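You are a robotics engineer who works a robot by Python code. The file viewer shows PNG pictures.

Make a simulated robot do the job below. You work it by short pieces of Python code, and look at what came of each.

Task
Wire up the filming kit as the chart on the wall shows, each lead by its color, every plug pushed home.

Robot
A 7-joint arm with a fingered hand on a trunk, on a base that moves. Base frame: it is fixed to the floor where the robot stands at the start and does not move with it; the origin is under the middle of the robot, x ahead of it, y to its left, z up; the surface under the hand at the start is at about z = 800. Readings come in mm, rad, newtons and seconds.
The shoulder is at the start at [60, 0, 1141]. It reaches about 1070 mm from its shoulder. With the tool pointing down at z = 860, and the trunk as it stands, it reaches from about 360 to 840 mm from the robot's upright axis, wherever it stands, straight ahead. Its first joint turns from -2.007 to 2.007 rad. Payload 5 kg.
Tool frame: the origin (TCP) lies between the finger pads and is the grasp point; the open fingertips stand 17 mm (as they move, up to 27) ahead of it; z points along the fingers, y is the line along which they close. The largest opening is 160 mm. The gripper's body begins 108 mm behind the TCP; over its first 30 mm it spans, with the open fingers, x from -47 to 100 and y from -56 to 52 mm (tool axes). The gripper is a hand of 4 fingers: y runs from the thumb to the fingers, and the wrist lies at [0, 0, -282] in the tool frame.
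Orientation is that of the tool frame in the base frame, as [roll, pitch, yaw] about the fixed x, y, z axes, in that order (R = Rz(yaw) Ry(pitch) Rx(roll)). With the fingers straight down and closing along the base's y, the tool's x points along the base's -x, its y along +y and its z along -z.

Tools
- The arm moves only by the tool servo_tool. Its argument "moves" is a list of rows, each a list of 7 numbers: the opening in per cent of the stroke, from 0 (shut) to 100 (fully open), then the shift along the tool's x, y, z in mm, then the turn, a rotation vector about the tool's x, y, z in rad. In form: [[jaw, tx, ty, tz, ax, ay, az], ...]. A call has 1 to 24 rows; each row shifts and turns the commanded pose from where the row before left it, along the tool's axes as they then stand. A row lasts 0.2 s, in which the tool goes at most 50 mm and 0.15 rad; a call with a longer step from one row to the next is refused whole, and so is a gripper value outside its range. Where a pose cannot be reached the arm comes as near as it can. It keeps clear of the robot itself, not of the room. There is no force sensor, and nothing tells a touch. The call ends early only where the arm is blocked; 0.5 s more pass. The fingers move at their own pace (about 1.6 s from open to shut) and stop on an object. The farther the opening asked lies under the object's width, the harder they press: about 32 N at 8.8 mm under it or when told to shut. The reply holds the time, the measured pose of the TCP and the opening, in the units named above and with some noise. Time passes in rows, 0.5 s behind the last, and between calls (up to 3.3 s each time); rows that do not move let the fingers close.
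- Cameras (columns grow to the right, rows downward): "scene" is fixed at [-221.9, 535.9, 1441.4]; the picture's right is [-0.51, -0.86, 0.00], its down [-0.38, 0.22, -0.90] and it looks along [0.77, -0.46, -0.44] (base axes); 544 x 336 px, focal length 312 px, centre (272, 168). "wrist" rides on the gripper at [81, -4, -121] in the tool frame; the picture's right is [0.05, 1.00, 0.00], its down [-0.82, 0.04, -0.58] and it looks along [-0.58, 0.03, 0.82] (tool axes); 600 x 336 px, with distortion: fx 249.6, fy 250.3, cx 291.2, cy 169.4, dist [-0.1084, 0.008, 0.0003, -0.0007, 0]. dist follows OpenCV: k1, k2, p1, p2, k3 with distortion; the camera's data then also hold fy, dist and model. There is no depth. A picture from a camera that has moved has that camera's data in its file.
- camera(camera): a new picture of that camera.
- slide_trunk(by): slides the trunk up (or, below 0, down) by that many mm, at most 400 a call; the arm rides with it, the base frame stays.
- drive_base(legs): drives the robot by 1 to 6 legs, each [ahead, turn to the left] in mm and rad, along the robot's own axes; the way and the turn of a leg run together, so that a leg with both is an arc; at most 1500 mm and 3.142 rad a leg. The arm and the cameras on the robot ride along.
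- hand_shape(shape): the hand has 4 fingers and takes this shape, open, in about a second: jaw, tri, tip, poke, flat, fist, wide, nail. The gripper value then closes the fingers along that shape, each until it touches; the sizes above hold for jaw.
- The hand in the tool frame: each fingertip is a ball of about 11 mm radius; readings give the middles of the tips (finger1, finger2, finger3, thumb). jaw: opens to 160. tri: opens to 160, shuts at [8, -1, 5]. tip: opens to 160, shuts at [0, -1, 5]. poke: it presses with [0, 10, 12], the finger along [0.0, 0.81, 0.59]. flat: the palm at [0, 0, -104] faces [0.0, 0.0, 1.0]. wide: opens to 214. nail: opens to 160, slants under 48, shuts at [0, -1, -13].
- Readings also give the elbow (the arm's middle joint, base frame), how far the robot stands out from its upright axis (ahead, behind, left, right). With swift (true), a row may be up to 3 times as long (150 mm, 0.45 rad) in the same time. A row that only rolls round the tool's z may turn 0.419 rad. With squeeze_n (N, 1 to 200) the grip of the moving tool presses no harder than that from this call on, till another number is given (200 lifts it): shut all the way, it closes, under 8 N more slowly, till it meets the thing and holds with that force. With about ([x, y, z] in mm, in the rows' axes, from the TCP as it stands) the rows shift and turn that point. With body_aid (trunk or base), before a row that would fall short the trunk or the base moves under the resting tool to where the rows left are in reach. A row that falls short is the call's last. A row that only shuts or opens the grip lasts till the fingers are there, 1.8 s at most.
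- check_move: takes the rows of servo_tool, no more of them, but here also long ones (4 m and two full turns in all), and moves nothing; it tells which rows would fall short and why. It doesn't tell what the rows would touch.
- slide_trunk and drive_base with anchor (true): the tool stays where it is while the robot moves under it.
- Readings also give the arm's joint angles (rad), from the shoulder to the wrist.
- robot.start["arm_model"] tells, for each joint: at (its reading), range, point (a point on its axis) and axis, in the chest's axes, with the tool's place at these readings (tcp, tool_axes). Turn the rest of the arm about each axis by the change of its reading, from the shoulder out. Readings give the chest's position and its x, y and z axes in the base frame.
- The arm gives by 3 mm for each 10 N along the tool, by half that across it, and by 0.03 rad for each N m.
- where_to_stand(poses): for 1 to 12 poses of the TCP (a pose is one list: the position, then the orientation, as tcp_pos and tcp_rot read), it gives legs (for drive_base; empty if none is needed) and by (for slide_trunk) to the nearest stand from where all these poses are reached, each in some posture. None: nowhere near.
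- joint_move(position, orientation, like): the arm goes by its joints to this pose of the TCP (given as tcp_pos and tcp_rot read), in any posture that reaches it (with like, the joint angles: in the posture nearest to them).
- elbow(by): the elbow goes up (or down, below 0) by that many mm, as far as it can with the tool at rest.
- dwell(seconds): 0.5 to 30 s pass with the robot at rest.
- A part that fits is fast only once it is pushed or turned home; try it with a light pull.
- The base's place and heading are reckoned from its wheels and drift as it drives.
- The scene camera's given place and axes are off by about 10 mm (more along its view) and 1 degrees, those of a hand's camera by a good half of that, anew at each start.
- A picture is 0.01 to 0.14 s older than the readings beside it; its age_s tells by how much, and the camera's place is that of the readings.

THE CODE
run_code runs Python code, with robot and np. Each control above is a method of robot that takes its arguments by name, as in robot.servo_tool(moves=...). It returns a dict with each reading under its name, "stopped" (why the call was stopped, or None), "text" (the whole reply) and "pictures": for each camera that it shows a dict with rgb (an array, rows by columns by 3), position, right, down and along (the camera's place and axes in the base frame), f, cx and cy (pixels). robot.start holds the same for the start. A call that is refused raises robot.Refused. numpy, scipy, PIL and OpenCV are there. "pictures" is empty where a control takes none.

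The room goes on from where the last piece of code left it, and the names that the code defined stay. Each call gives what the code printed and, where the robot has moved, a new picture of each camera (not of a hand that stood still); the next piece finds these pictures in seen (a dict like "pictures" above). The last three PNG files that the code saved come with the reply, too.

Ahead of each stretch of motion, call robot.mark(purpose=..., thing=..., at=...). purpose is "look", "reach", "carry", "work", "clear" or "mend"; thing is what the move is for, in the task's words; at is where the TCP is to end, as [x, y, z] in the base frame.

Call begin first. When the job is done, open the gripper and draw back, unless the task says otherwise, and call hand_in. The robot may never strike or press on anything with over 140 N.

Request:
begin()

```text
The code runs in /workdir/runs/start0.
clock: 0.0
tcp_pos: [436.8, -31.3, 1143.7]
tcp_rot: [3.141, 0.001, -3.141]
gripper_width: 160.0
shape: jaw
fingertips: [[29.2, 89.9, 6.7], [-0.8, 90.1, 7.5], [-29.9, 90.5, 6.3], [-0.7, -92.0, 4.3]]
joint angles: [-0.091, -0.113, -0.162, 2.047, -0.429, 1.429, -2.044]
elbow: [55.1, -5.4, 1530.3]
trunk travel left (down, up): [-750.0, 240.0]
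robot x, y, heading: [-5.2, 2.2, -0.0]
stands out: [498.0, 302.0, 345.0, 345.0]
chest position: [0.4, 0.8, 1140.7]
chest axes: [[1.0, 0.0, 0.0], [0.0, 1.0, 0.0], [0.0, 0.0, 1.0]]
at 0 s; pictures: scene, wrist
```

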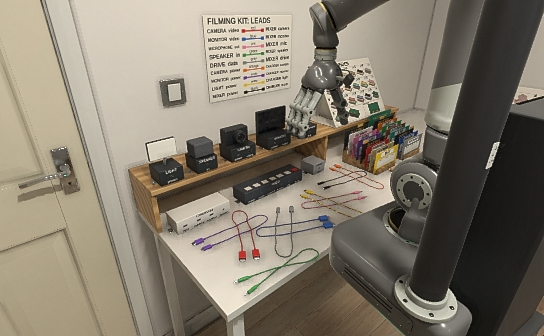

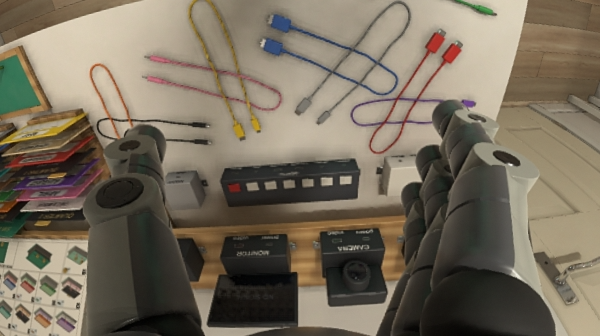

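```python
from PIL import Image
import cv2, json
print(robot.start.keys())
for k,v in robot.start.items():
    if k not in('pictures',): print(k, v)
P=robot.start['pictures']
for k,p in P.items():
    print(k,{a:(b if a!='rgb' else b.shape) for a,b in p.items()})
def save(rgb,name,box=None,s=3):
    if box is not None:
        rgb=rgb[box[1]:box[3],box[0]:box[2]]
    im=cv2.resize(rgb,None,fx=s,fy=s,interpolation=cv2.INTER_CUBIC)
    Image.fromarray(im).save(name)
save(P['scene']['rgb'],'a.png',(195,5,305,110),9)
save(P['scene']['rgb'],'b.png',(120,90,420,310),5)
save(P['wrist']['rgb'],'c.png',None,3)
```

```text
dict_keys(['stopped', 'text', 'clock', 'tcp_pos', 'tcp_rot', 'gripper_width', 'shape', 'fingertips', 'joint angles', 'elbow', 'trunk travel left (down, up)', 'robot x, y, heading', 'stands out', 'chest position', 'chest axes', 'pictures', 'arm_model'])
stopped None
text clock: 0.0
tcp_pos: [436.8, -31.3, 1143.7]
tcp_rot: [3.141, 0.001, -3.141]
gripper_width: 160.0
shape: jaw
fingertips: [[29.2, 89.9, 6.7], [-0.8, 90.1, 7.5], [-29.9, 90.5, 6.3], [-0.7, -92.0, 4.3]]
joint angles: [-0.091, -0.113, -0.162, 2.047, -0.429, 1.429, -2.044]
elbow: [55.1, -5.4, 1530.3]
trunk travel left (down, up): [-750.0, 240.0]
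robot x, y, heading: [-5.2, 2.2, -0.0]
stands out: [498.0, 302.0, 345.0, 345.0]
chest position: [0.4, 0.8, 1140.7]
chest axes: [[1.0, 0.0, 0.0], [0.0, 1.0, 0.0], [0.0, 0.0, 1.0]]
clock 0.0
tcp_pos [436.8, -31.3, 1143.7]
tcp_rot [3.141, 0.001, -3.141]
gripper_width 160.0
shape jaw
fingertips [[29.2, 89.9, 6.7], [-0.8, 90.1, 7.5], [-29.9, 90.5, 6.3], [-0.7, -92.0, 4.3]]
joint angles [-0.091, -0.113, -0.162, 2.047, -0.429, 1.429, -2.044]
elbow [55.1, -5.4, 1530.3]
trunk travel left (down, up) [-750.0, 240.0]
robot x, y, heading [-5.2, 2.2, -0.0]
stands out [498.0, 302.0, 345.0, 345.0]
chest position [0.4, 0.8, 1140.7]
chest axes [[1.0, 0.0, 0.0], [0.0, 1.0, 0.0], [0.0, 0.0, 1.0]]
arm_model {'at': [-0.09111, -0.11327, -0.16266, 2.04675, -0.429, 1.42873, -2.04308], 'range': [[-1.95477, 1.95477], [-0.31416, 2.70526], [-2.56563, 2.56563], [0.03491, 2.56563], [-2.86234, 2.86234], [-2.86234, 2.86234], [-3.00197, 3.00197]], 'point': [[60.0, -0.1, -99.9], [60.0, -0.1, 0.1], [46.9, -1.3, 115.4], [55.6, -6.9, 388.9], [187.0, -16.0, 381.0], [436.3, -31.9, 285.8], [436.3, -31.9, 215.8]], 'axis': [[0.0, 0.0, -1.0], [-0.091, 0.9958, 0.0], [-0.1125, -0.0103, 0.9936], [0.0704, 0.9974, 0.0183], [0.9326, -0.0593, -0.3561], [0.3944, 0.7709, -0.5002], [0.0002, -0.0001, -1.0]], 'slides': [False, False, False, False, False, False, False], 'tcp': [436.3, -31.9, 4.1], 'tool_axes': [[-1.0, 0.0005, -0.0002], [0.0005, 1.0, -0.0001], [0.0002, -0.0001, -1.0]]}
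scene {'position': array([-221.9,  535.9, 1441.4]), 'right': array([-0.5099, -0.8602,  0.    ]), 'down': array([-0.3756,  0.2227, -0.8996]), 'along': array([ 0.7739, -0.4587, -0.4366]), 'f': 311.7, 'cx': 272.0, 'cy': 168.0, 'age_s': 0.034, 'rgb': (336, 544, 3)}
wrist {'position': array([ 354.9,  -36.7, 1265.5]), 'right': array([-0.052 ,  0.9987,  0.001 ]), 'down': array([0.8151, 0.0419, 0.5777]), 'along': array([ 0.577 ,  0.0308, -0.8162]), 'f': 249.6, 'cx': 291.2, 'cy': 169.4, 'fy': 250.3, 'dist': array([-0.1084,  0.008 ,  0.0003, -0.0007,  0.    ]), 'model': 'radial', 'age_s': 0.039, 'rgb': (336, 600, 3)}
at 0 s; pictures: a.png, b.png, c.png
```

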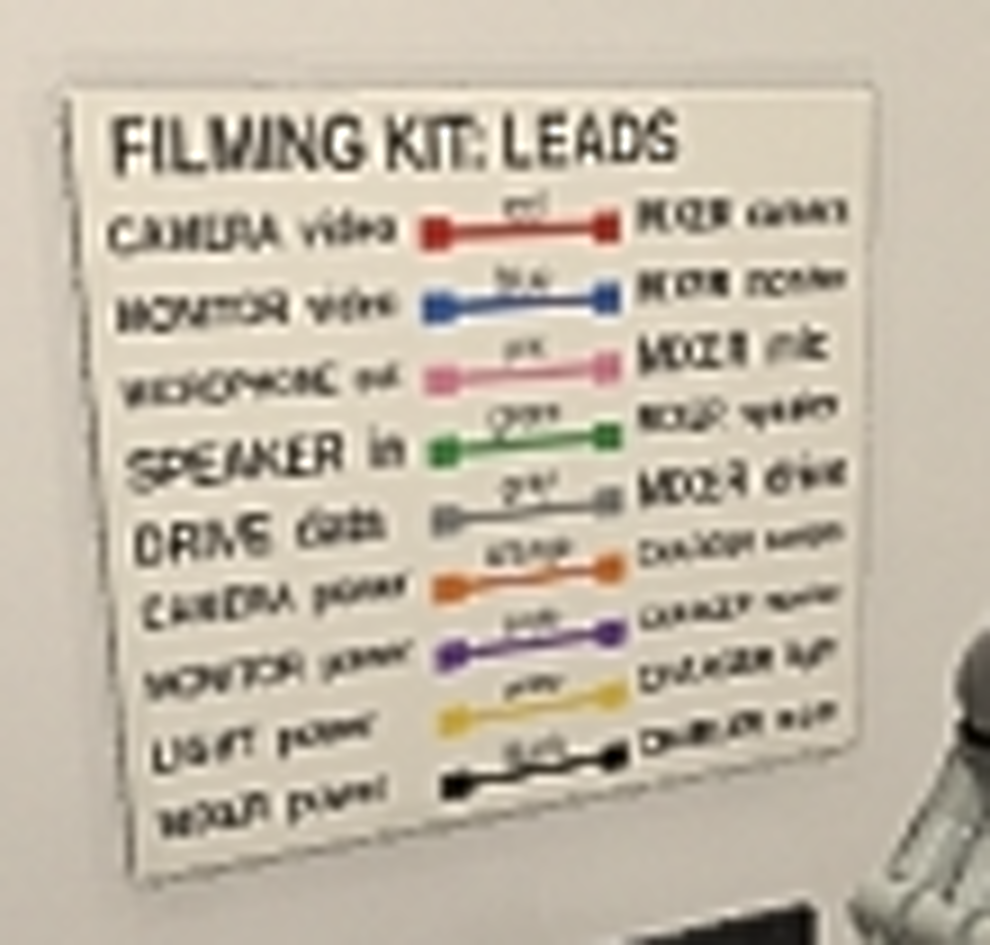

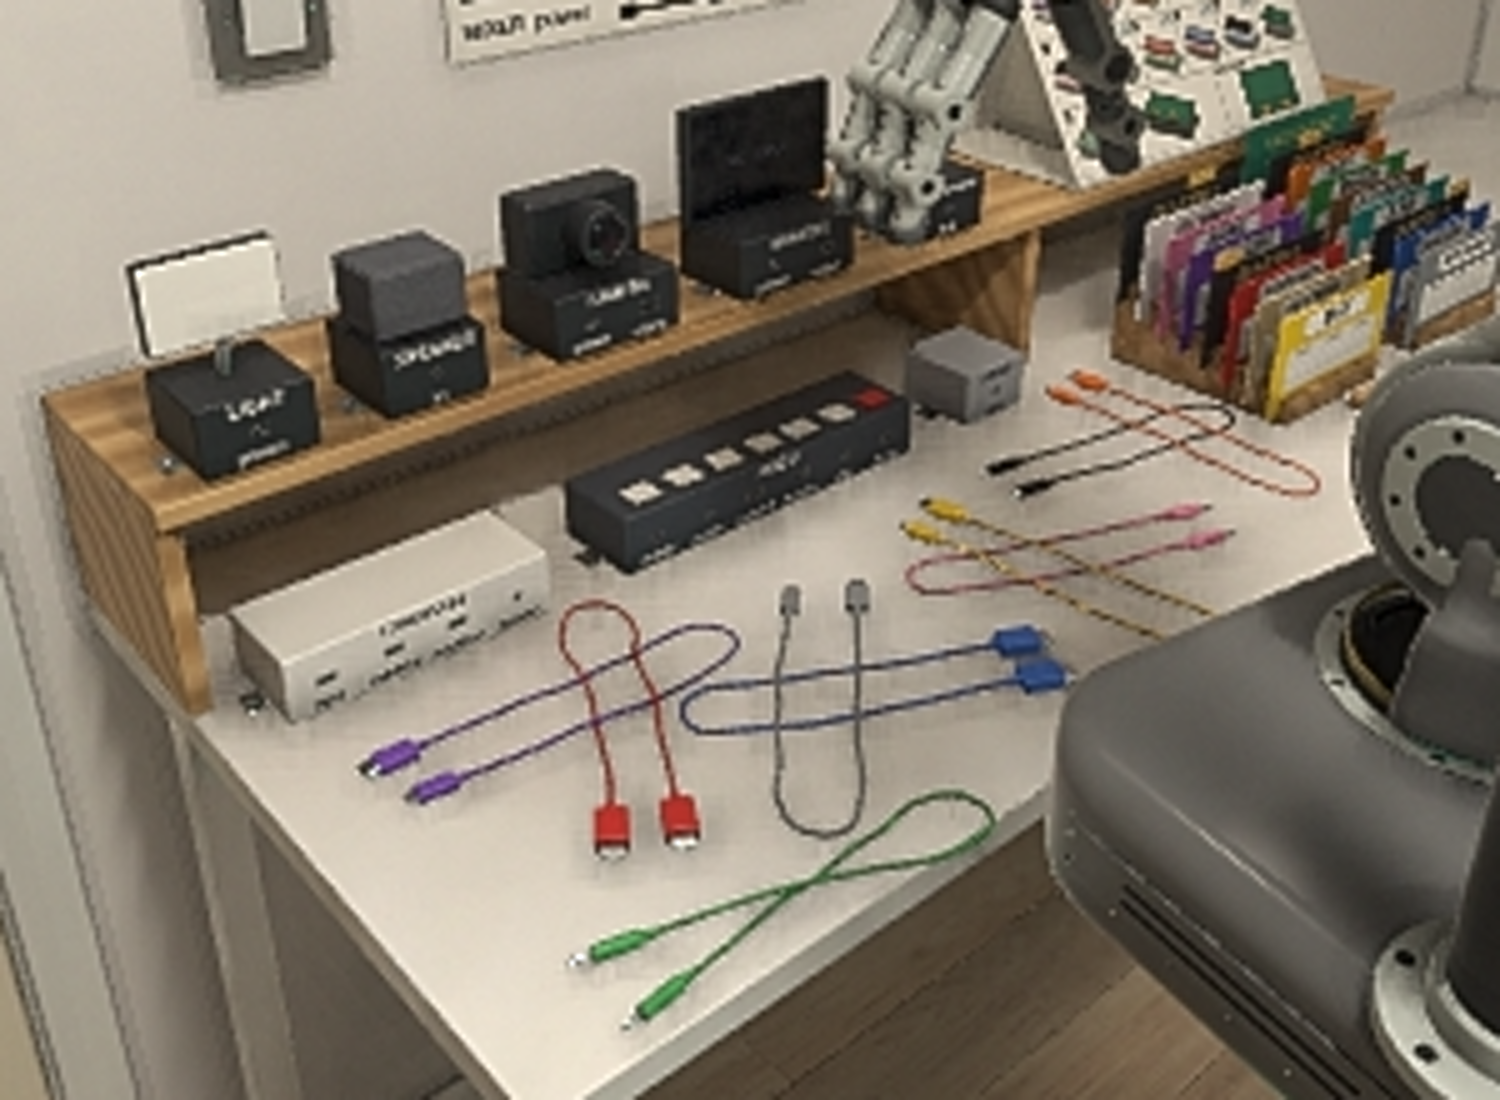

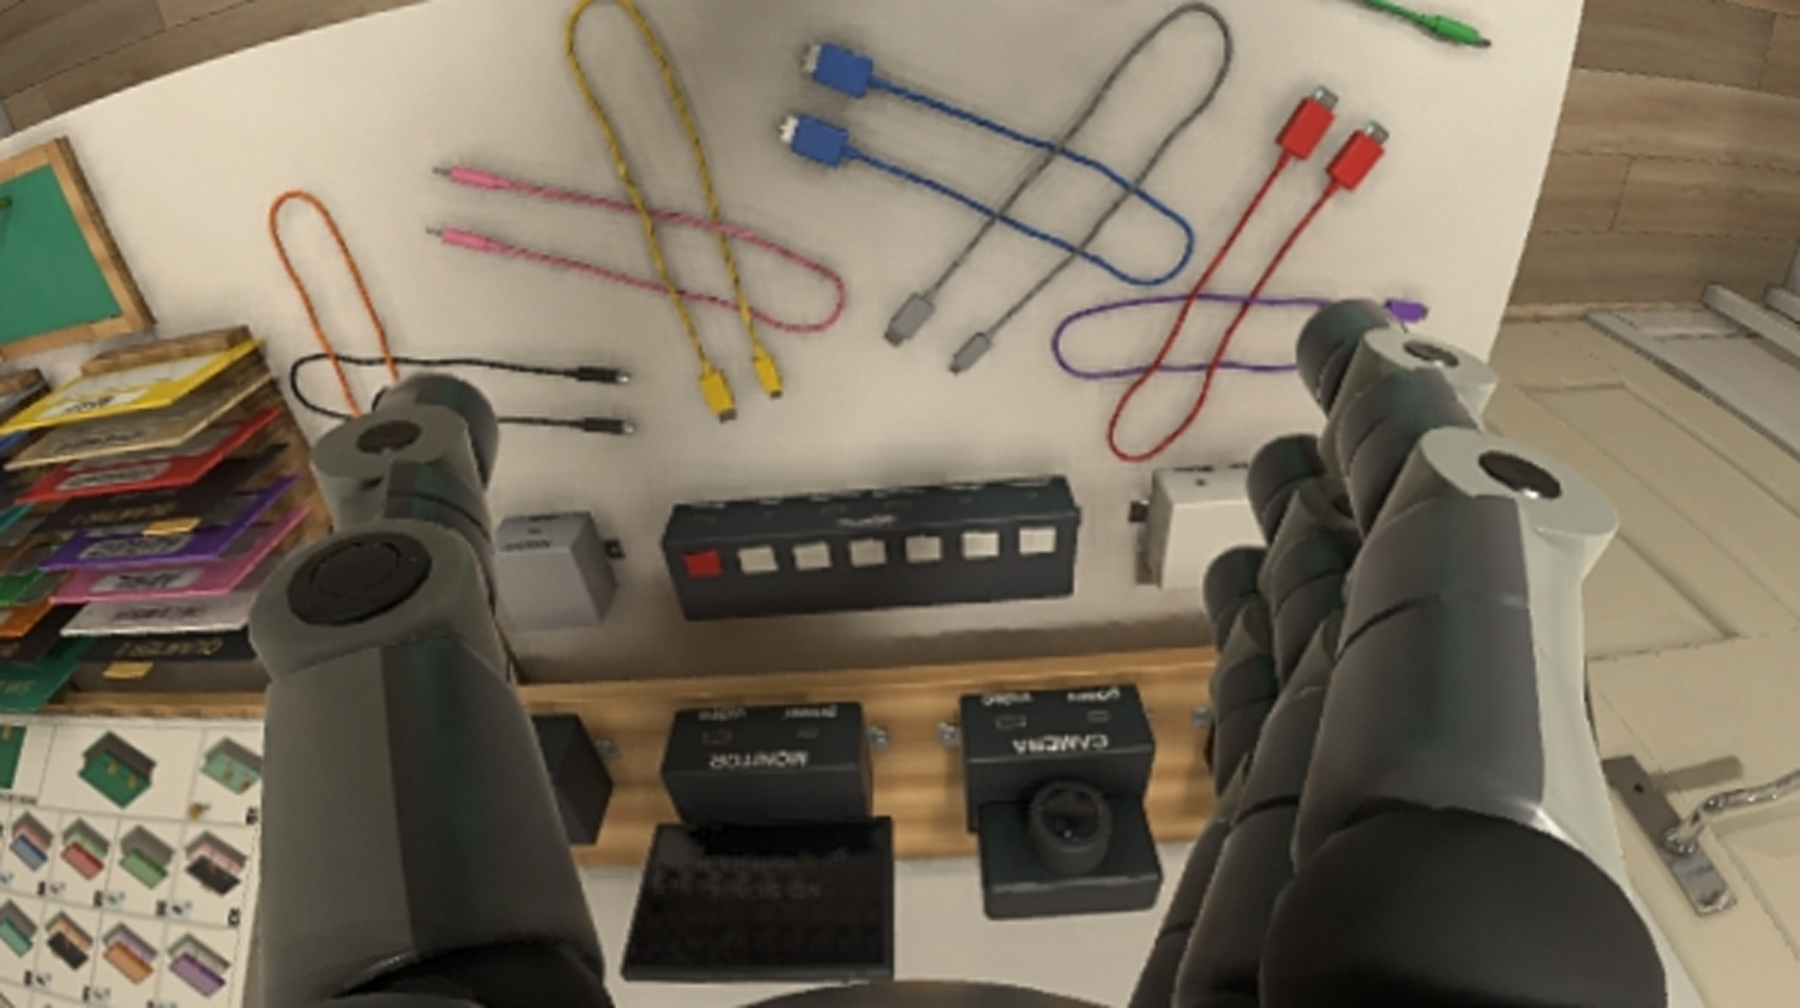

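```python
import time
from scipy.spatial.transform import Rotation as Rot
from scipy.optimize import least_squares
np.set_printoptions(precision=2,suppress=True,linewidth=160)
def grab(cam,n=4):
    rs=[robot.camera(camera=cam) for i in range(n)]
    p=dict(rs[-1]['pictures'][cam])
    p['rgb']=np.mean([r['pictures'][cam]['rgb'].astype(np.float32) for r in rs],axis=0)
    p['rs']=[{k:v for k,v in r.items() if k!='pictures'} for r in rs]
    p['cams']=[{k:v for k,v in r['pictures'][cam].items() if k!='rgb'} for r in rs]
    return p
t=time.time()
S0=grab('scene',8);W0=grab('wrist',8)
print(time.time()-t)
for r,c in zip(W0['rs'],W0['cams']): print(r.get('clock'),r.get('tcp_pos'),r.get('tcp_rot'),c['position'],np.round(c['along']*1000,1))
print(W0['rs'][0])
def save(rgb,name,box=None,s=3,gamma=1,grid=0,flip=False):
    rgb=np.asarray(rgb,np.float32)
    if box is None: box=(0,0,rgb.shape[1],rgb.shape[0])
    box=[int(round(b)) for b in box]
    box=[max(box[0],0),max(box[1],0),min(box[2],rgb.shape[1]),min(box[3],rgb.shape[0])]
    c=rgb[box[1]:box[3],box[0]:box[2]]
    im=cv2.resize(c,None,fx=s,fy=s,interpolation=cv2.INTER_CUBIC)
    im=(255*(np.clip(im,0,255)/255)**gamma).astype(np.uint8).copy()
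    if grid:
        for x in range((box[0]//grid+1)*grid,box[2],grid):
            X=int((x-box[0]+.5)*s); cv2.line(im,(X,0),(X,8),(0,255,255),1); cv2.putText(im,str(x),(X-12,20),0,.4,(0,255,255),1)
            for y in range((box[1]//grid+1)*grid,box[3],grid):
                cv2.circle(im,(X,int((y-box[1]+.5)*s)),1,(0,255,255),-1)
        for y in range((box[1]//grid+1)*grid,box[3],grid):
            Y=int((y-box[1]+.5)*s); cv2.line(im,(0,Y),(8,Y),(0,255,255),1); cv2.putText(im,str(y),(10,Y+4),0,.4,(0,255,255),1)
    if flip: im=im[::-1,::-1].copy()
    if name: Image.fromarray(im).save(name)
    return im
save(S0['rgb'],'a.png',(195,5,305,110),9)
save(S0['rgb'],'b.png',(140,100,340,245),8,.6,10)
save(W0['rgb'],'c.png',(150,140,430,336),6,.6,10)
```

```text
8.516091108322144
None None None [ 354.9  -36.7 1265.5] [ 577.    30.8 -816.2]
None None None [ 354.9  -36.7 1265.5] [ 577.    30.8 -816.2]
None None None [ 354.9  -36.7 1265.5] [ 577.    30.8 -816.2]
None None None [ 354.9  -36.7 1265.5] [ 577.    30.8 -816.2]
None None None [ 354.9  -36.7 1265.5] [ 577.    30.8 -816.2]
None None None [ 354.9  -36.7 1265.5] [ 577.    30.8 -816.2]
None None None [ 354.9  -36.7 1265.5] [ 577.    30.8 -816.2]
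None None None [ 354.9  -36.7 1265.5] [ 577.    30.8 -816.2]
{'stopped': None, 'text': 'taken', 'taken': ''}
at 0 s; pictures: a.png, b.png, c.png
```

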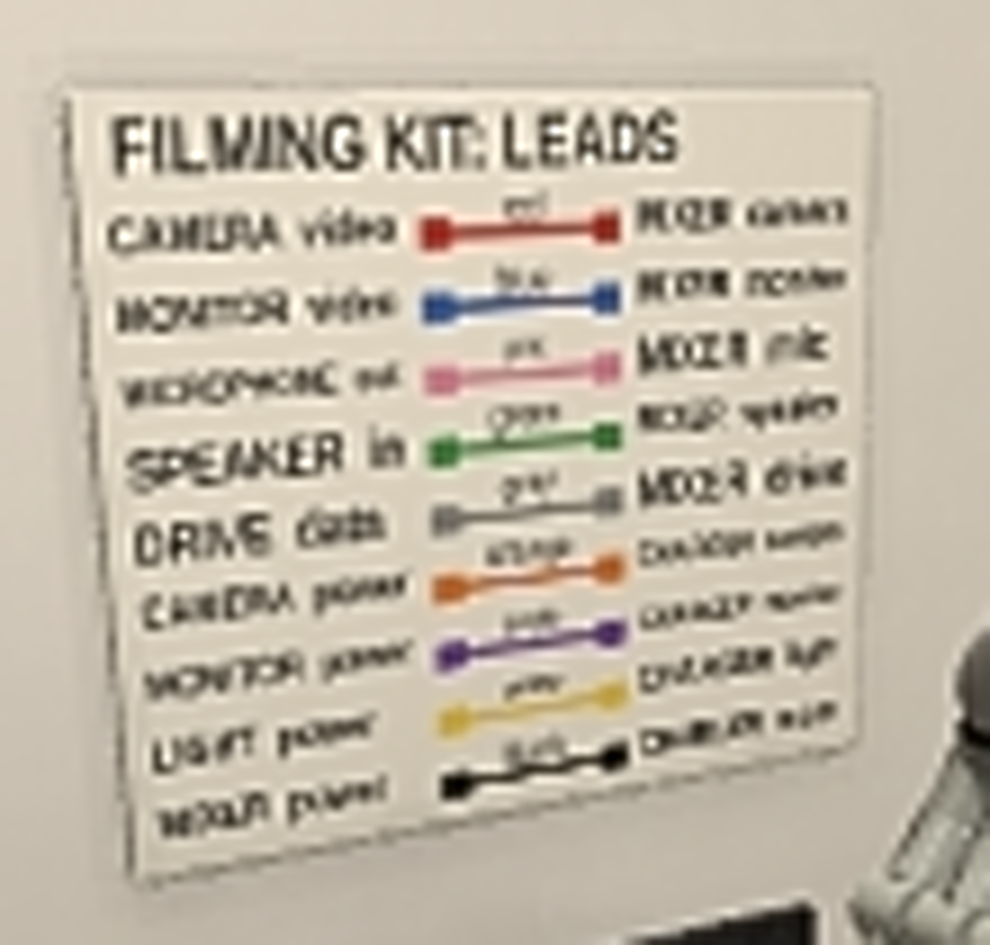

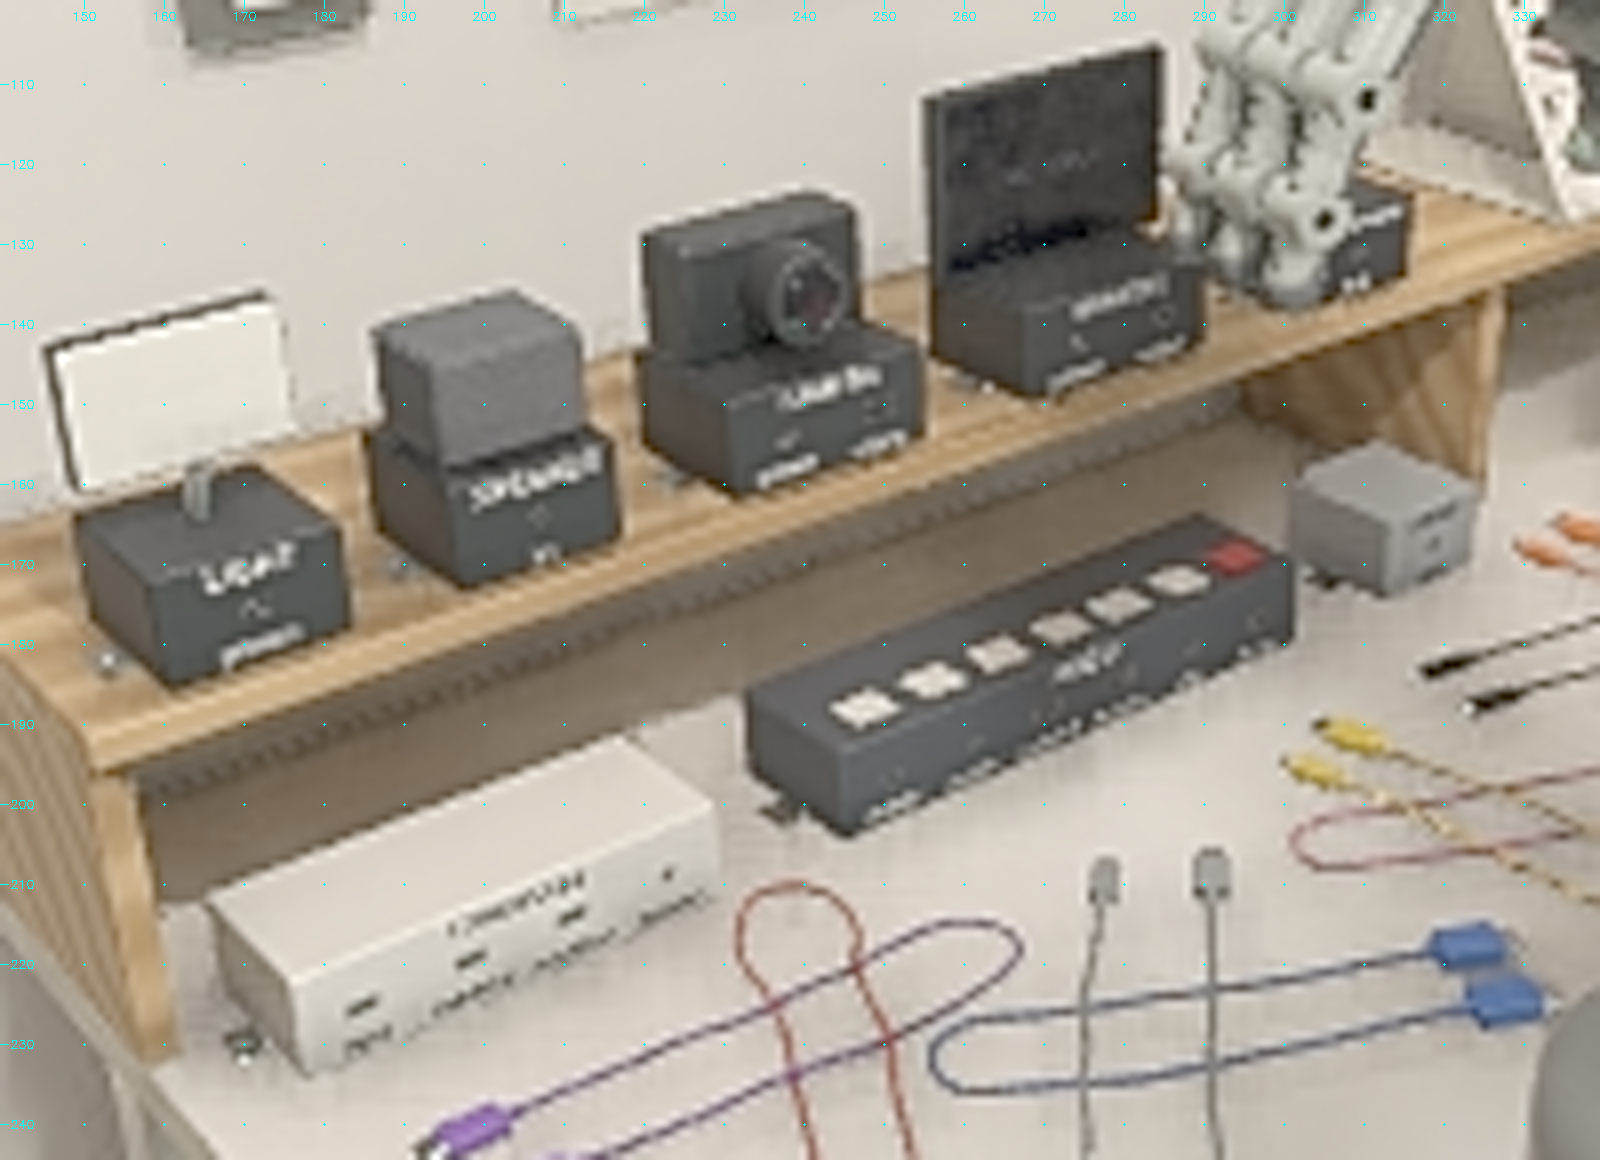

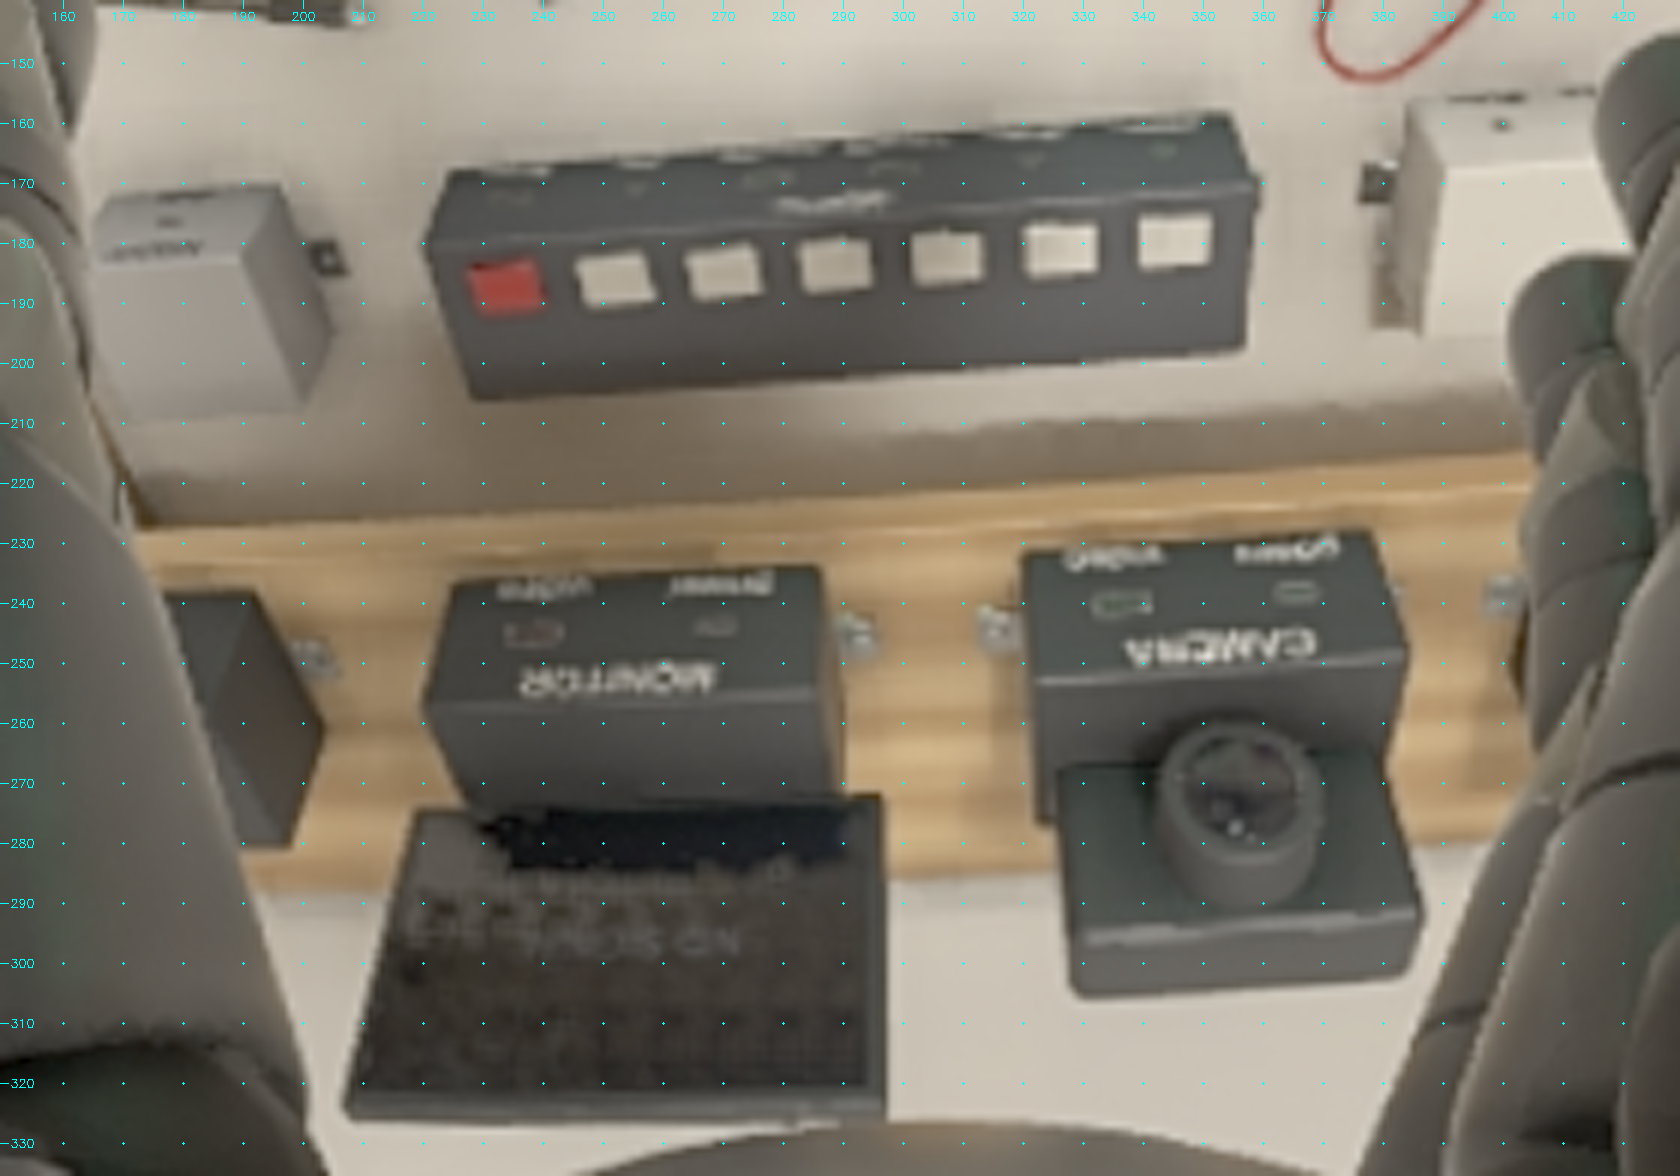

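```python
def camR(p): return np.array([p['right'],p['down'],p['along']]).T
def Kd(p):
    K=np.array([[p['f'],0,p['cx']],[0,p.get('fy',p['f']),p['cy']],[0,0,1.]])
    return K,np.array(p.get('dist',np.zeros(5)),float)
def undist(p,uv):
    K,d=Kd(p); uv=np.array(uv,float)
    xd=(uv[...,0]-K[0,2])/K[0,0]; yd=(uv[...,1]-K[1,2])/K[1,1]
    x,y=xd.copy(),yd.copy()
    for i in range(30):
        r2=x*x+y*y; k=1+d[0]*r2+d[1]*r2*r2
        dx=2*d[2]*x*y+d[3]*(r2+2*x*x); dy=d[2]*(r2+2*y*y)+2*d[3]*x*y
        x=(xd-dx)/k; y=(yd-dy)/k
    return np.stack([x,y,np.ones_like(x)],-1)
def ray(p,uv):
    d=undist(p,uv)@camR(p).T
    return d/np.linalg.norm(d,axis=-1,keepdims=True)
def proj(p,X):
    K,d=Kd(p); c=(np.array(X,float)-p['position'])@camR(p)
    x=c[...,0]/c[...,2]; y=c[...,1]/c[...,2]
    r2=x*x+y*y; k=1+d[0]*r2+d[1]*r2*r2
    xd=x*k+2*d[2]*x*y+d[3]*(r2+2*x*x); yd=y*k+d[2]*(r2+2*y*y)+2*d[3]*x*y
    return np.stack([K[0,0]*xd+K[0,2],K[1,1]*yd+K[1,2]],-1)
def onplane(p,uv,val,ax=2):
    d=ray(p,uv); t=(val-p['position'][ax])/d[...,ax]
    return p['position']+d*t[...,None]
def tri(obs):
    A=np.zeros((3,3));b=np.zeros(3)
    for p,uv in obs:
        d=ray(p,uv);M=np.eye(3)-np.outer(d,d);A+=M;b+=M@p['position']
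    X=np.linalg.solve(A,b)
    return X,[np.round(proj(p,X)-uv,1) for p,uv in obs]
corr={'mixFLb':((245.3,203.8),(354,158.3)),'mixFRb':((301.2,179),(224,168.2)),'mixFLt':((244,192.5),(359,169.8)),'mixBLt':((232.7,186),(357,197.7)),'mixBRt':((289.3,163.8),(228,206.3)),
'red':((293.7,168.8),(234,187.2)),'b1':((247.5,188),(345.3,179.3)),'camFLb':((232.3,161.8),(378,227.8)),'camFRb':((255,153.3),(319.7,231.3)),'camFLt':((231,149.5),(384,247.5)),
'monFLb':((268.5,149),(286,233.7)),'monFRb':((290,141.5),(225,236.5)),'monTR':((284.7,105.3),(207,324.5)),'monTL':((255.3,112),(297,324)),'drvFLb':((312,174),(195.7,170.5)),'chgFRb':((229.5,211.5),(383.5,156.3)),'chgsock':((223,208.8),(399.7,160.2)),
'blue1':((322.8,217.7),(273,46.5)),'blue2':((327.3,224.7),(281,23)),'greyA':((290.7,209),(303.5,104.5)),'yel':((308,191),(238,130))}
for k,(a,b) in corr.items(): print(k,*tri([(S0,a),(W0,b)]))
def ortho(p,z,xr,yr,s=2,gamma=1,name=None,grid=50):
    # top view: up=+x, left=+y
    xs=np.arange(xr[1],xr[0],-1/s); ys=np.arange(yr[1],yr[0],-1/s)
    X,Y=np.meshgrid(xs,ys,indexing='ij'); Pw=np.stack([X,Y,np.full_like(X,z)],-1)
    uv=proj(p,Pw).astype(np.float32)
    im=cv2.remap(np.asarray(p['rgb'],np.float32),uv[...,0],uv[...,1],cv2.INTER_CUBIC)
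    im=(255*(np.clip(im,0,255)/255)**gamma).astype(np.uint8).copy()
    if grid:
      for x in np.arange(np.ceil(xr[0]/grid)*grid,xr[1],grid):
        r=int(round((xr[1]-x)*s)); cv2.putText(im,'%d'%x,(2,r+4),0,.4,(0,160,255),1)
        for y in np.arange(np.ceil(yr[0]/grid)*grid,yr[1],grid):
            c=int(round((yr[1]-y)*s)); cv2.circle(im,(c,r),1,(0,160,255),-1)
      for y in np.arange(np.ceil(yr[0]/grid)*grid,yr[1],grid):
            c=int(round((yr[1]-y)*s)); cv2.putText(im,'%d'%y,(c-12,12),0,.4,(0,160,255),1)
    if name: Image.fromarray(im).save(name)
    return im
ortho(W0,802,(250,850),(-500,450),1.7,name='a.png');ortho(S0,802,(250,850),(-500,450),1.7,name='b.png');
```

```text
mixFLb [646.49 121.69 821.98] [array([2.9, 2.4]), array([3.2, 5.6])]
mixFRb [ 675.03 -152.13  839.68] [array([3.7, 1.5]), array([5.1, 6. ])]
mixFLt [646.88 123.43 867.57] [array([3.3, 3. ]), array([3.8, 7. ])]
mixBLt [725.12 135.5  860.71] [array([2.4, 2.7]), array([2.7, 5.6])]
mixBRt [ 756.25 -145.97  873.52] [array([3.5, 2.2]), array([4.3, 6.6])]
red [ 691.28 -124.51  883.82] [array([3.8, 2.1]), array([5.1, 7. ])]
b1 [670.61  98.68 868.05] [array([2.9, 2.7]), array([3.4, 6.4])]
camFLb [698.01 144.3  972.65] [array([2.1, 3.1]), array([2.8, 6.9])]
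camFRb [715.71  40.99 973.19] [array([2.9, 3.6]), array([3.7, 8.9])]
camFLt [ 702.18  144.57 1015.72] [array([2.2, 3.7]), array([3.2, 8.6])]
monFLb [720.34 -20.12 976.72] [array([2.9, 3.3]), array([3.7, 8.8])]
monFRb [ 728.55 -127.66  983.58] [array([3.7, 3.1]), array([4.9, 9.6])]
monTR [ 835.37 -158.67 1097.84] [array([1.4, 3.9]), array([ 0.4, 10.4])]
monTL [ 800.8    -1.77 1102.15] [array([1.2, 3.8]), array([1.1, 9.7])]
drvFLb [ 677.16 -209.48  848.31] [array([3.9, 1.2]), array([5.9, 5.7])]
chgFRb [641.08 188.14 814.83] [array([2.6, 2.4]), array([2.8, 5.1])]
chgsock [633.9  214.52 838.88] [array([2.5, 2.5]), array([2.8, 5.2])]
blue1 [426.46 -55.27 838.88] [array([2.7, 0.5]), array([4. , 4.5])]
blue2 [391.01 -44.24 837.44] [array([2.6, 0.4]), array([3.8, 4.3])]
greyA [526.97   2.78 831.84] [array([3.2, 1.4]), array([4.1, 5.5])]
yel [ 580.46 -115.29  843.29] [array([3.9, 1.2]), array([5.6, 6. ])]
at 0 s; pictures: a.png, b.png
```

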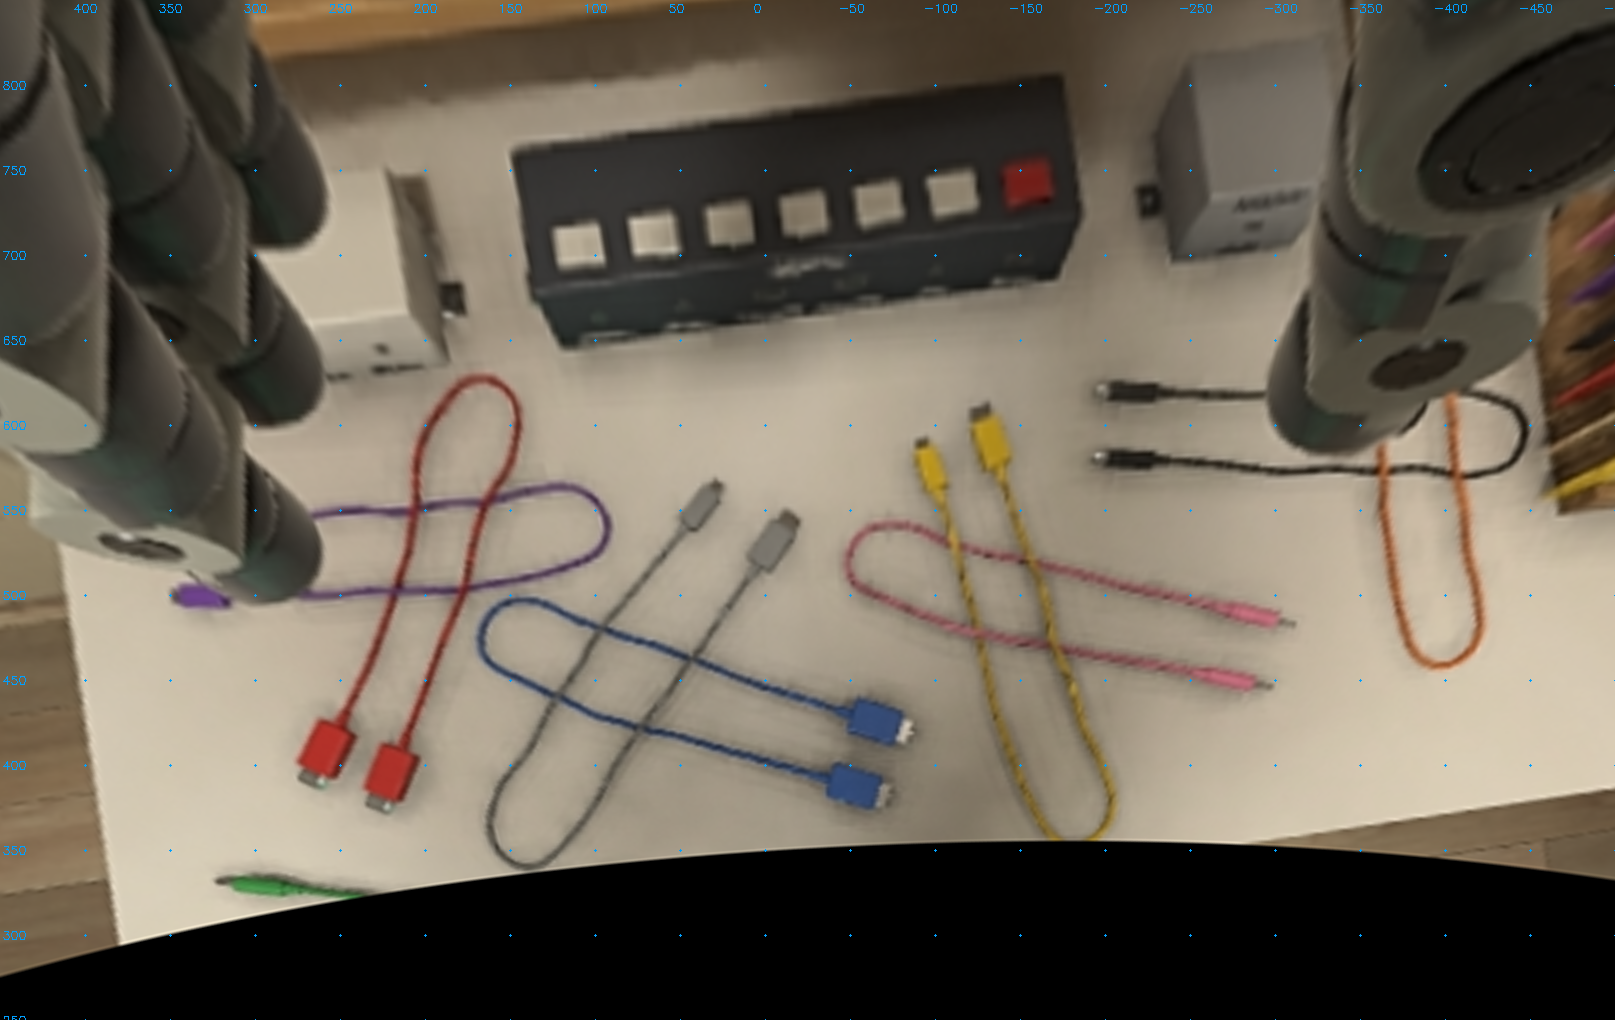

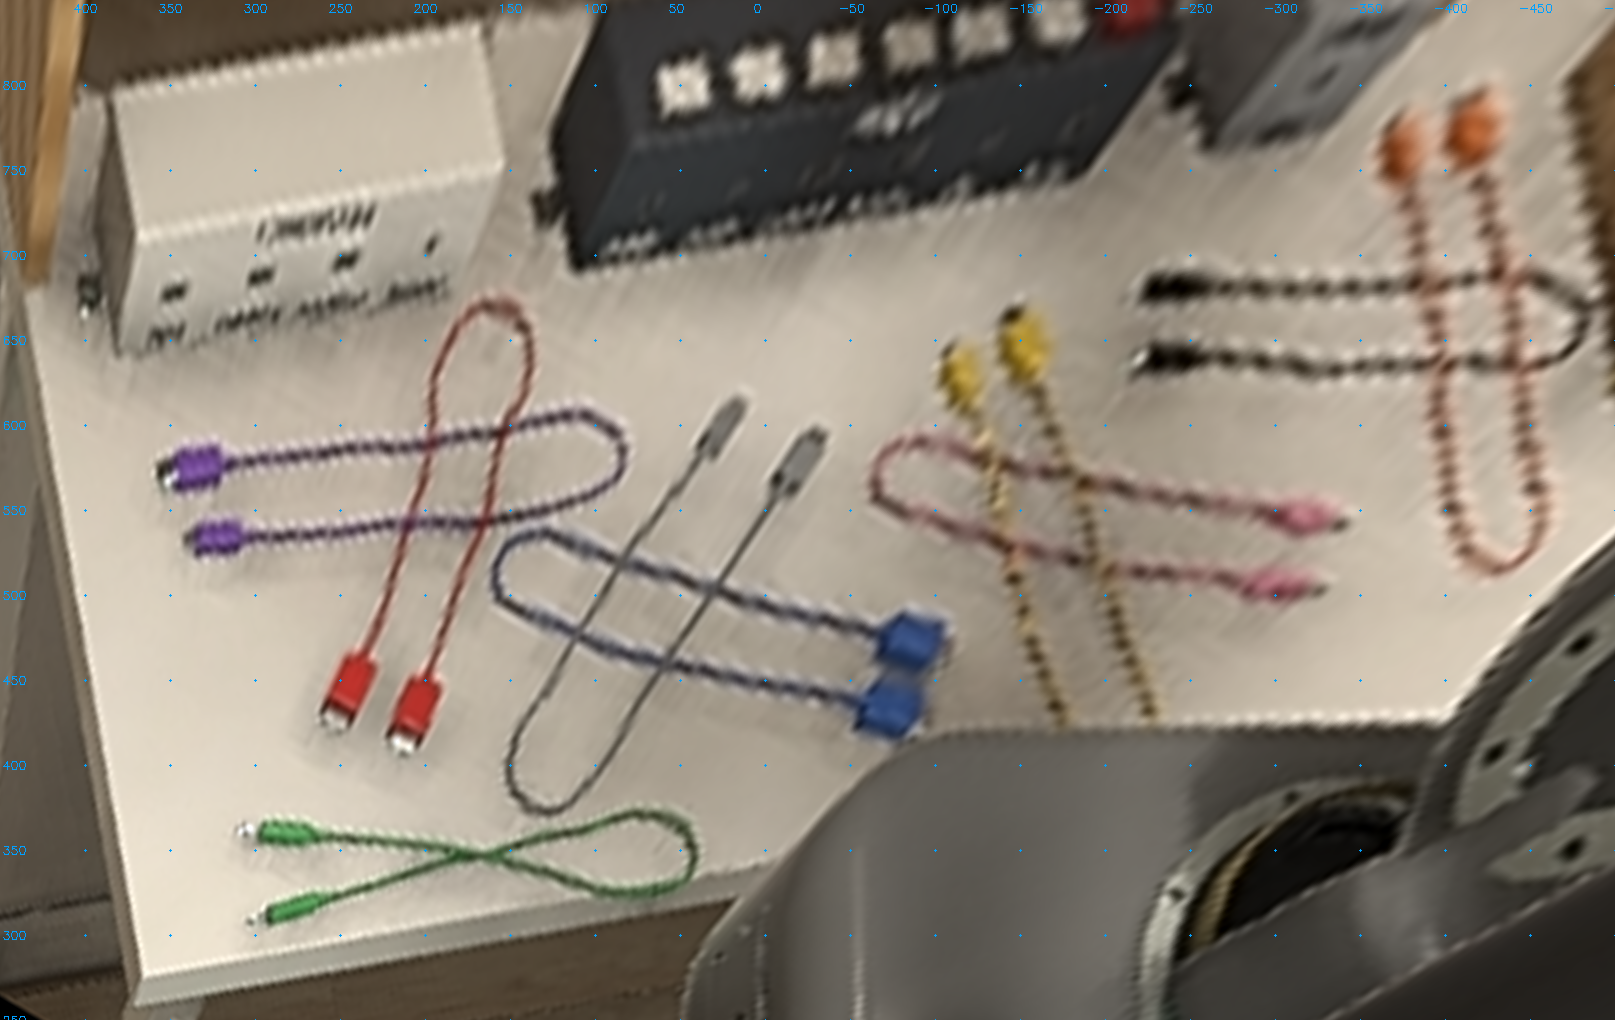

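```python
AM=robot.start['arm_model']; Q0=np.array(AM['at']); QR=np.array(AM['range']); PT=np.array(AM['point']); AX=np.array(AM['axis']); AX/=np.linalg.norm(AX,axis=1,keepdims=True)
def rv(v): return Rot.from_rotvec(v).as_matrix()
def rod(a,t):
    K=np.array([[0,-a[2],a[1]],[a[2],0,-a[0]],[-a[1],a[0],0]]); return np.eye(3)+np.sin(t)*K+(1-np.cos(t))*K@K
TA=Rot.from_matrix(np.array(AM['tool_axes']).T).as_matrix()
def fk(q,chest=(0,0,1140.),full=False):
    R=np.eye(3);t=np.zeros(3);pts=[];axs=[]
    for i in range(7):
        pts.append(R@PT[i]+t+chest);axs.append(R@AX[i])
        Ri=rod(AX[i],q[i]-Q0[i]); t=R@(PT[i]-Ri@PT[i])+t; R=R@Ri
    p=R@np.array(AM['tcp'])+t+chest; Rt=R@TA
    return (p,Rt,np.array(pts),np.array(axs)) if full else (p,Rt)
def ik(p,R,q,chest=(0,0,1140.),it=60,marg=0.03):
    q=np.array(q,float)
    for k in range(it):
        pp,RR,pts,axs=fk(q,chest,True)
        e=np.r_[(p-pp)/300,Rot.from_matrix(R@RR.T).as_rotvec()]
        if np.linalg.norm(e)<1e-5: break
        J=np.r_[np.cross(axs,pp-pts).T/300,axs.T]
        free=np.ones(7,bool)
        for _ in range(3):
            Jf=J*free; dq=Jf.T@np.linalg.solve(Jf@Jf.T+1e-4*np.eye(6),e)
            bad=free&(((q+dq<QR[:,0]+marg)&(dq<0)&(q<=QR[:,0]+marg+1e-6))|((q+dq>QR[:,1]-marg)&(dq>0)&(q>=QR[:,1]-marg-1e-6)))
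            if not bad.any(): break
            free&=~bad
        dq*=min(1,.3/max(np.abs(dq).max(),1e-9)); q=np.clip(q+dq,QR[:,0]+marg,QR[:,1]-marg)
    return q,np.linalg.norm(e)
def Rtool(yaw,tilt,roll=0):
    # yaw: heading of plug (deg); tilt: fingers lean forward (deg); roll about plug axis
    return rv([0,0,np.radians(yaw)])@rv([np.radians(roll),0,0])@rv([0,-np.radians(tilt),0])@np.diag([-1.,1,-1])
print(Rtool(0,30))
def follow(q,poses,chest=(0,0,1140.),n=25):
    p0,R0=fk(q,chest); out=[]
    for (p,yaw,tilt),(pp,py,pt) in zip(poses[1:],poses[:-1]):
        worst=0
        for s in np.linspace(0,1,n):
            q,e=ik(np.array(pp)*(1-s)+np.array(p)*s,Rtool(py+(yaw-py)*s,pt+(tilt-pt)*s),q,chest); worst=max(worst,e)
        out.append((q.copy(),worst))
    return out
st=((436.8,-31.3,1143.7),0,0)
T={'yel':((590,-130,815),15),'red':((405,235,815),158),'red-':((405,235,815),-202),'blue':((400,-55,815),-106),'pink':((470,-275,815),-100),'green':((320,295,815),90),'grey':((535,10,815),-35),'black':((600,-215,815),90),'orange':((700,-370,815),5),'purple':((520,330,815),95),'light':((660,370,985),7),'mic':((730,-230,985),7),'chg':((600,360,825),7),'drv':((685,-270,825),7)}
for tilt in(20,30):
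  print('tilt',tilt)
  for k,(p,y) in T.items():
    o=follow(Q0,[st,(p,y,tilt)]); print(k,o[0][0],round(o[0][1],3))
save(W0['rgb'],'a.png',(255,0,490,160),7,1)
save(W0['rgb'],'b.png',(80,30,290,160),7,1);
```

```text
[[-0.87  0.    0.5 ]
 [ 0.    1.    0.  ]
 [-0.5   0.   -0.87]]
tilt 20
yel [ 0.52  0.67  0.2   2.07  0.49  0.18 -2.77] 0.0
red [ 0.85  1.11  1.33  2.09 -1.44  1.   -2.97] 0.872
red- [-0.39  0.68  0.04  2.02  0.12  0.84  1.88] 0.0
blue [-0.3   0.55 -0.21  2.35 -0.64  0.5   0.75] 0.0
pink [-0.05  0.73 -0.52  2.07 -0.12  0.41 -0.26] 0.0
green [-0.1   0.59  0.57  2.47  0.41 -0.04 -2.97] 0.018
grey [-0.55  0.63 -0.42  2.26 -0.23  0.08 -0.54] 0.0
black [ 1.57  1.39  1.35  1.62 -1.54  1.27 -2.97] 0.866
orange [ 0.57  1.   -0.07  1.32  0.31  0.71 -2.81] 0.0
purple [-0.1   0.8   0.45  1.87 -0.09  0.48 -2.97] 0.0
light [-0.59  0.65  0.04  1.48 -0.5   0.84 -1.11] 0.0
mic [ 0.3   0.66 -0.15  1.47  0.16  0.87 -2.57] 0.0
chg [-0.75  0.79 -0.1   1.73 -0.43  0.4  -0.82] 0.0
drv [ 0.48  0.85 -0.01  1.59  0.34  0.52 -2.72] 0.0
tilt 30
yel [ 0.97  0.79  0.63  2.17  0.62 -0.11 -2.97] 0.0
red [-1.92 -0.28 -1.18  2.54 -0.67  0.62 -2.97] 0.936
red- [-0.29  0.77  0.09  1.91  0.09  1.05  1.75] 0.0
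blue [-0.26  0.62 -0.06  2.29 -0.95  0.75  1.  ] 0.0
pink [-0.19  0.79 -0.57  2.08 -0.49  0.4   0.22] 0.0
green [ 0.26  0.77  0.8   2.52  0.25 -0.19 -2.97] 0.085
grey [-0.95  0.79 -0.76  2.33 -0.47 -0.15  0.03] 0.0
black [ 1.74  1.53  1.39  1.56 -1.5   1.31 -2.97] 1.161
orange [ 0.78  0.97  0.18  1.46  0.46  0.46 -2.97] 0.0
purple [ 0.19  0.93  0.71  1.91 -0.21  0.4  -2.97] 0.0
light [-0.68  0.58 -0.04  1.65 -0.66  0.58 -0.78] 0.0
mic [ 0.39  0.6  -0.06  1.63  0.45  0.62 -2.76] 0.0
chg [-1.01  0.81 -0.37  1.85 -0.56  0.13 -0.41] 0.0
drv [ 0.73  0.85  0.26  1.72  0.59  0.27 -2.97] 0.0
at 0 s; pictures: a.png, b.png
```

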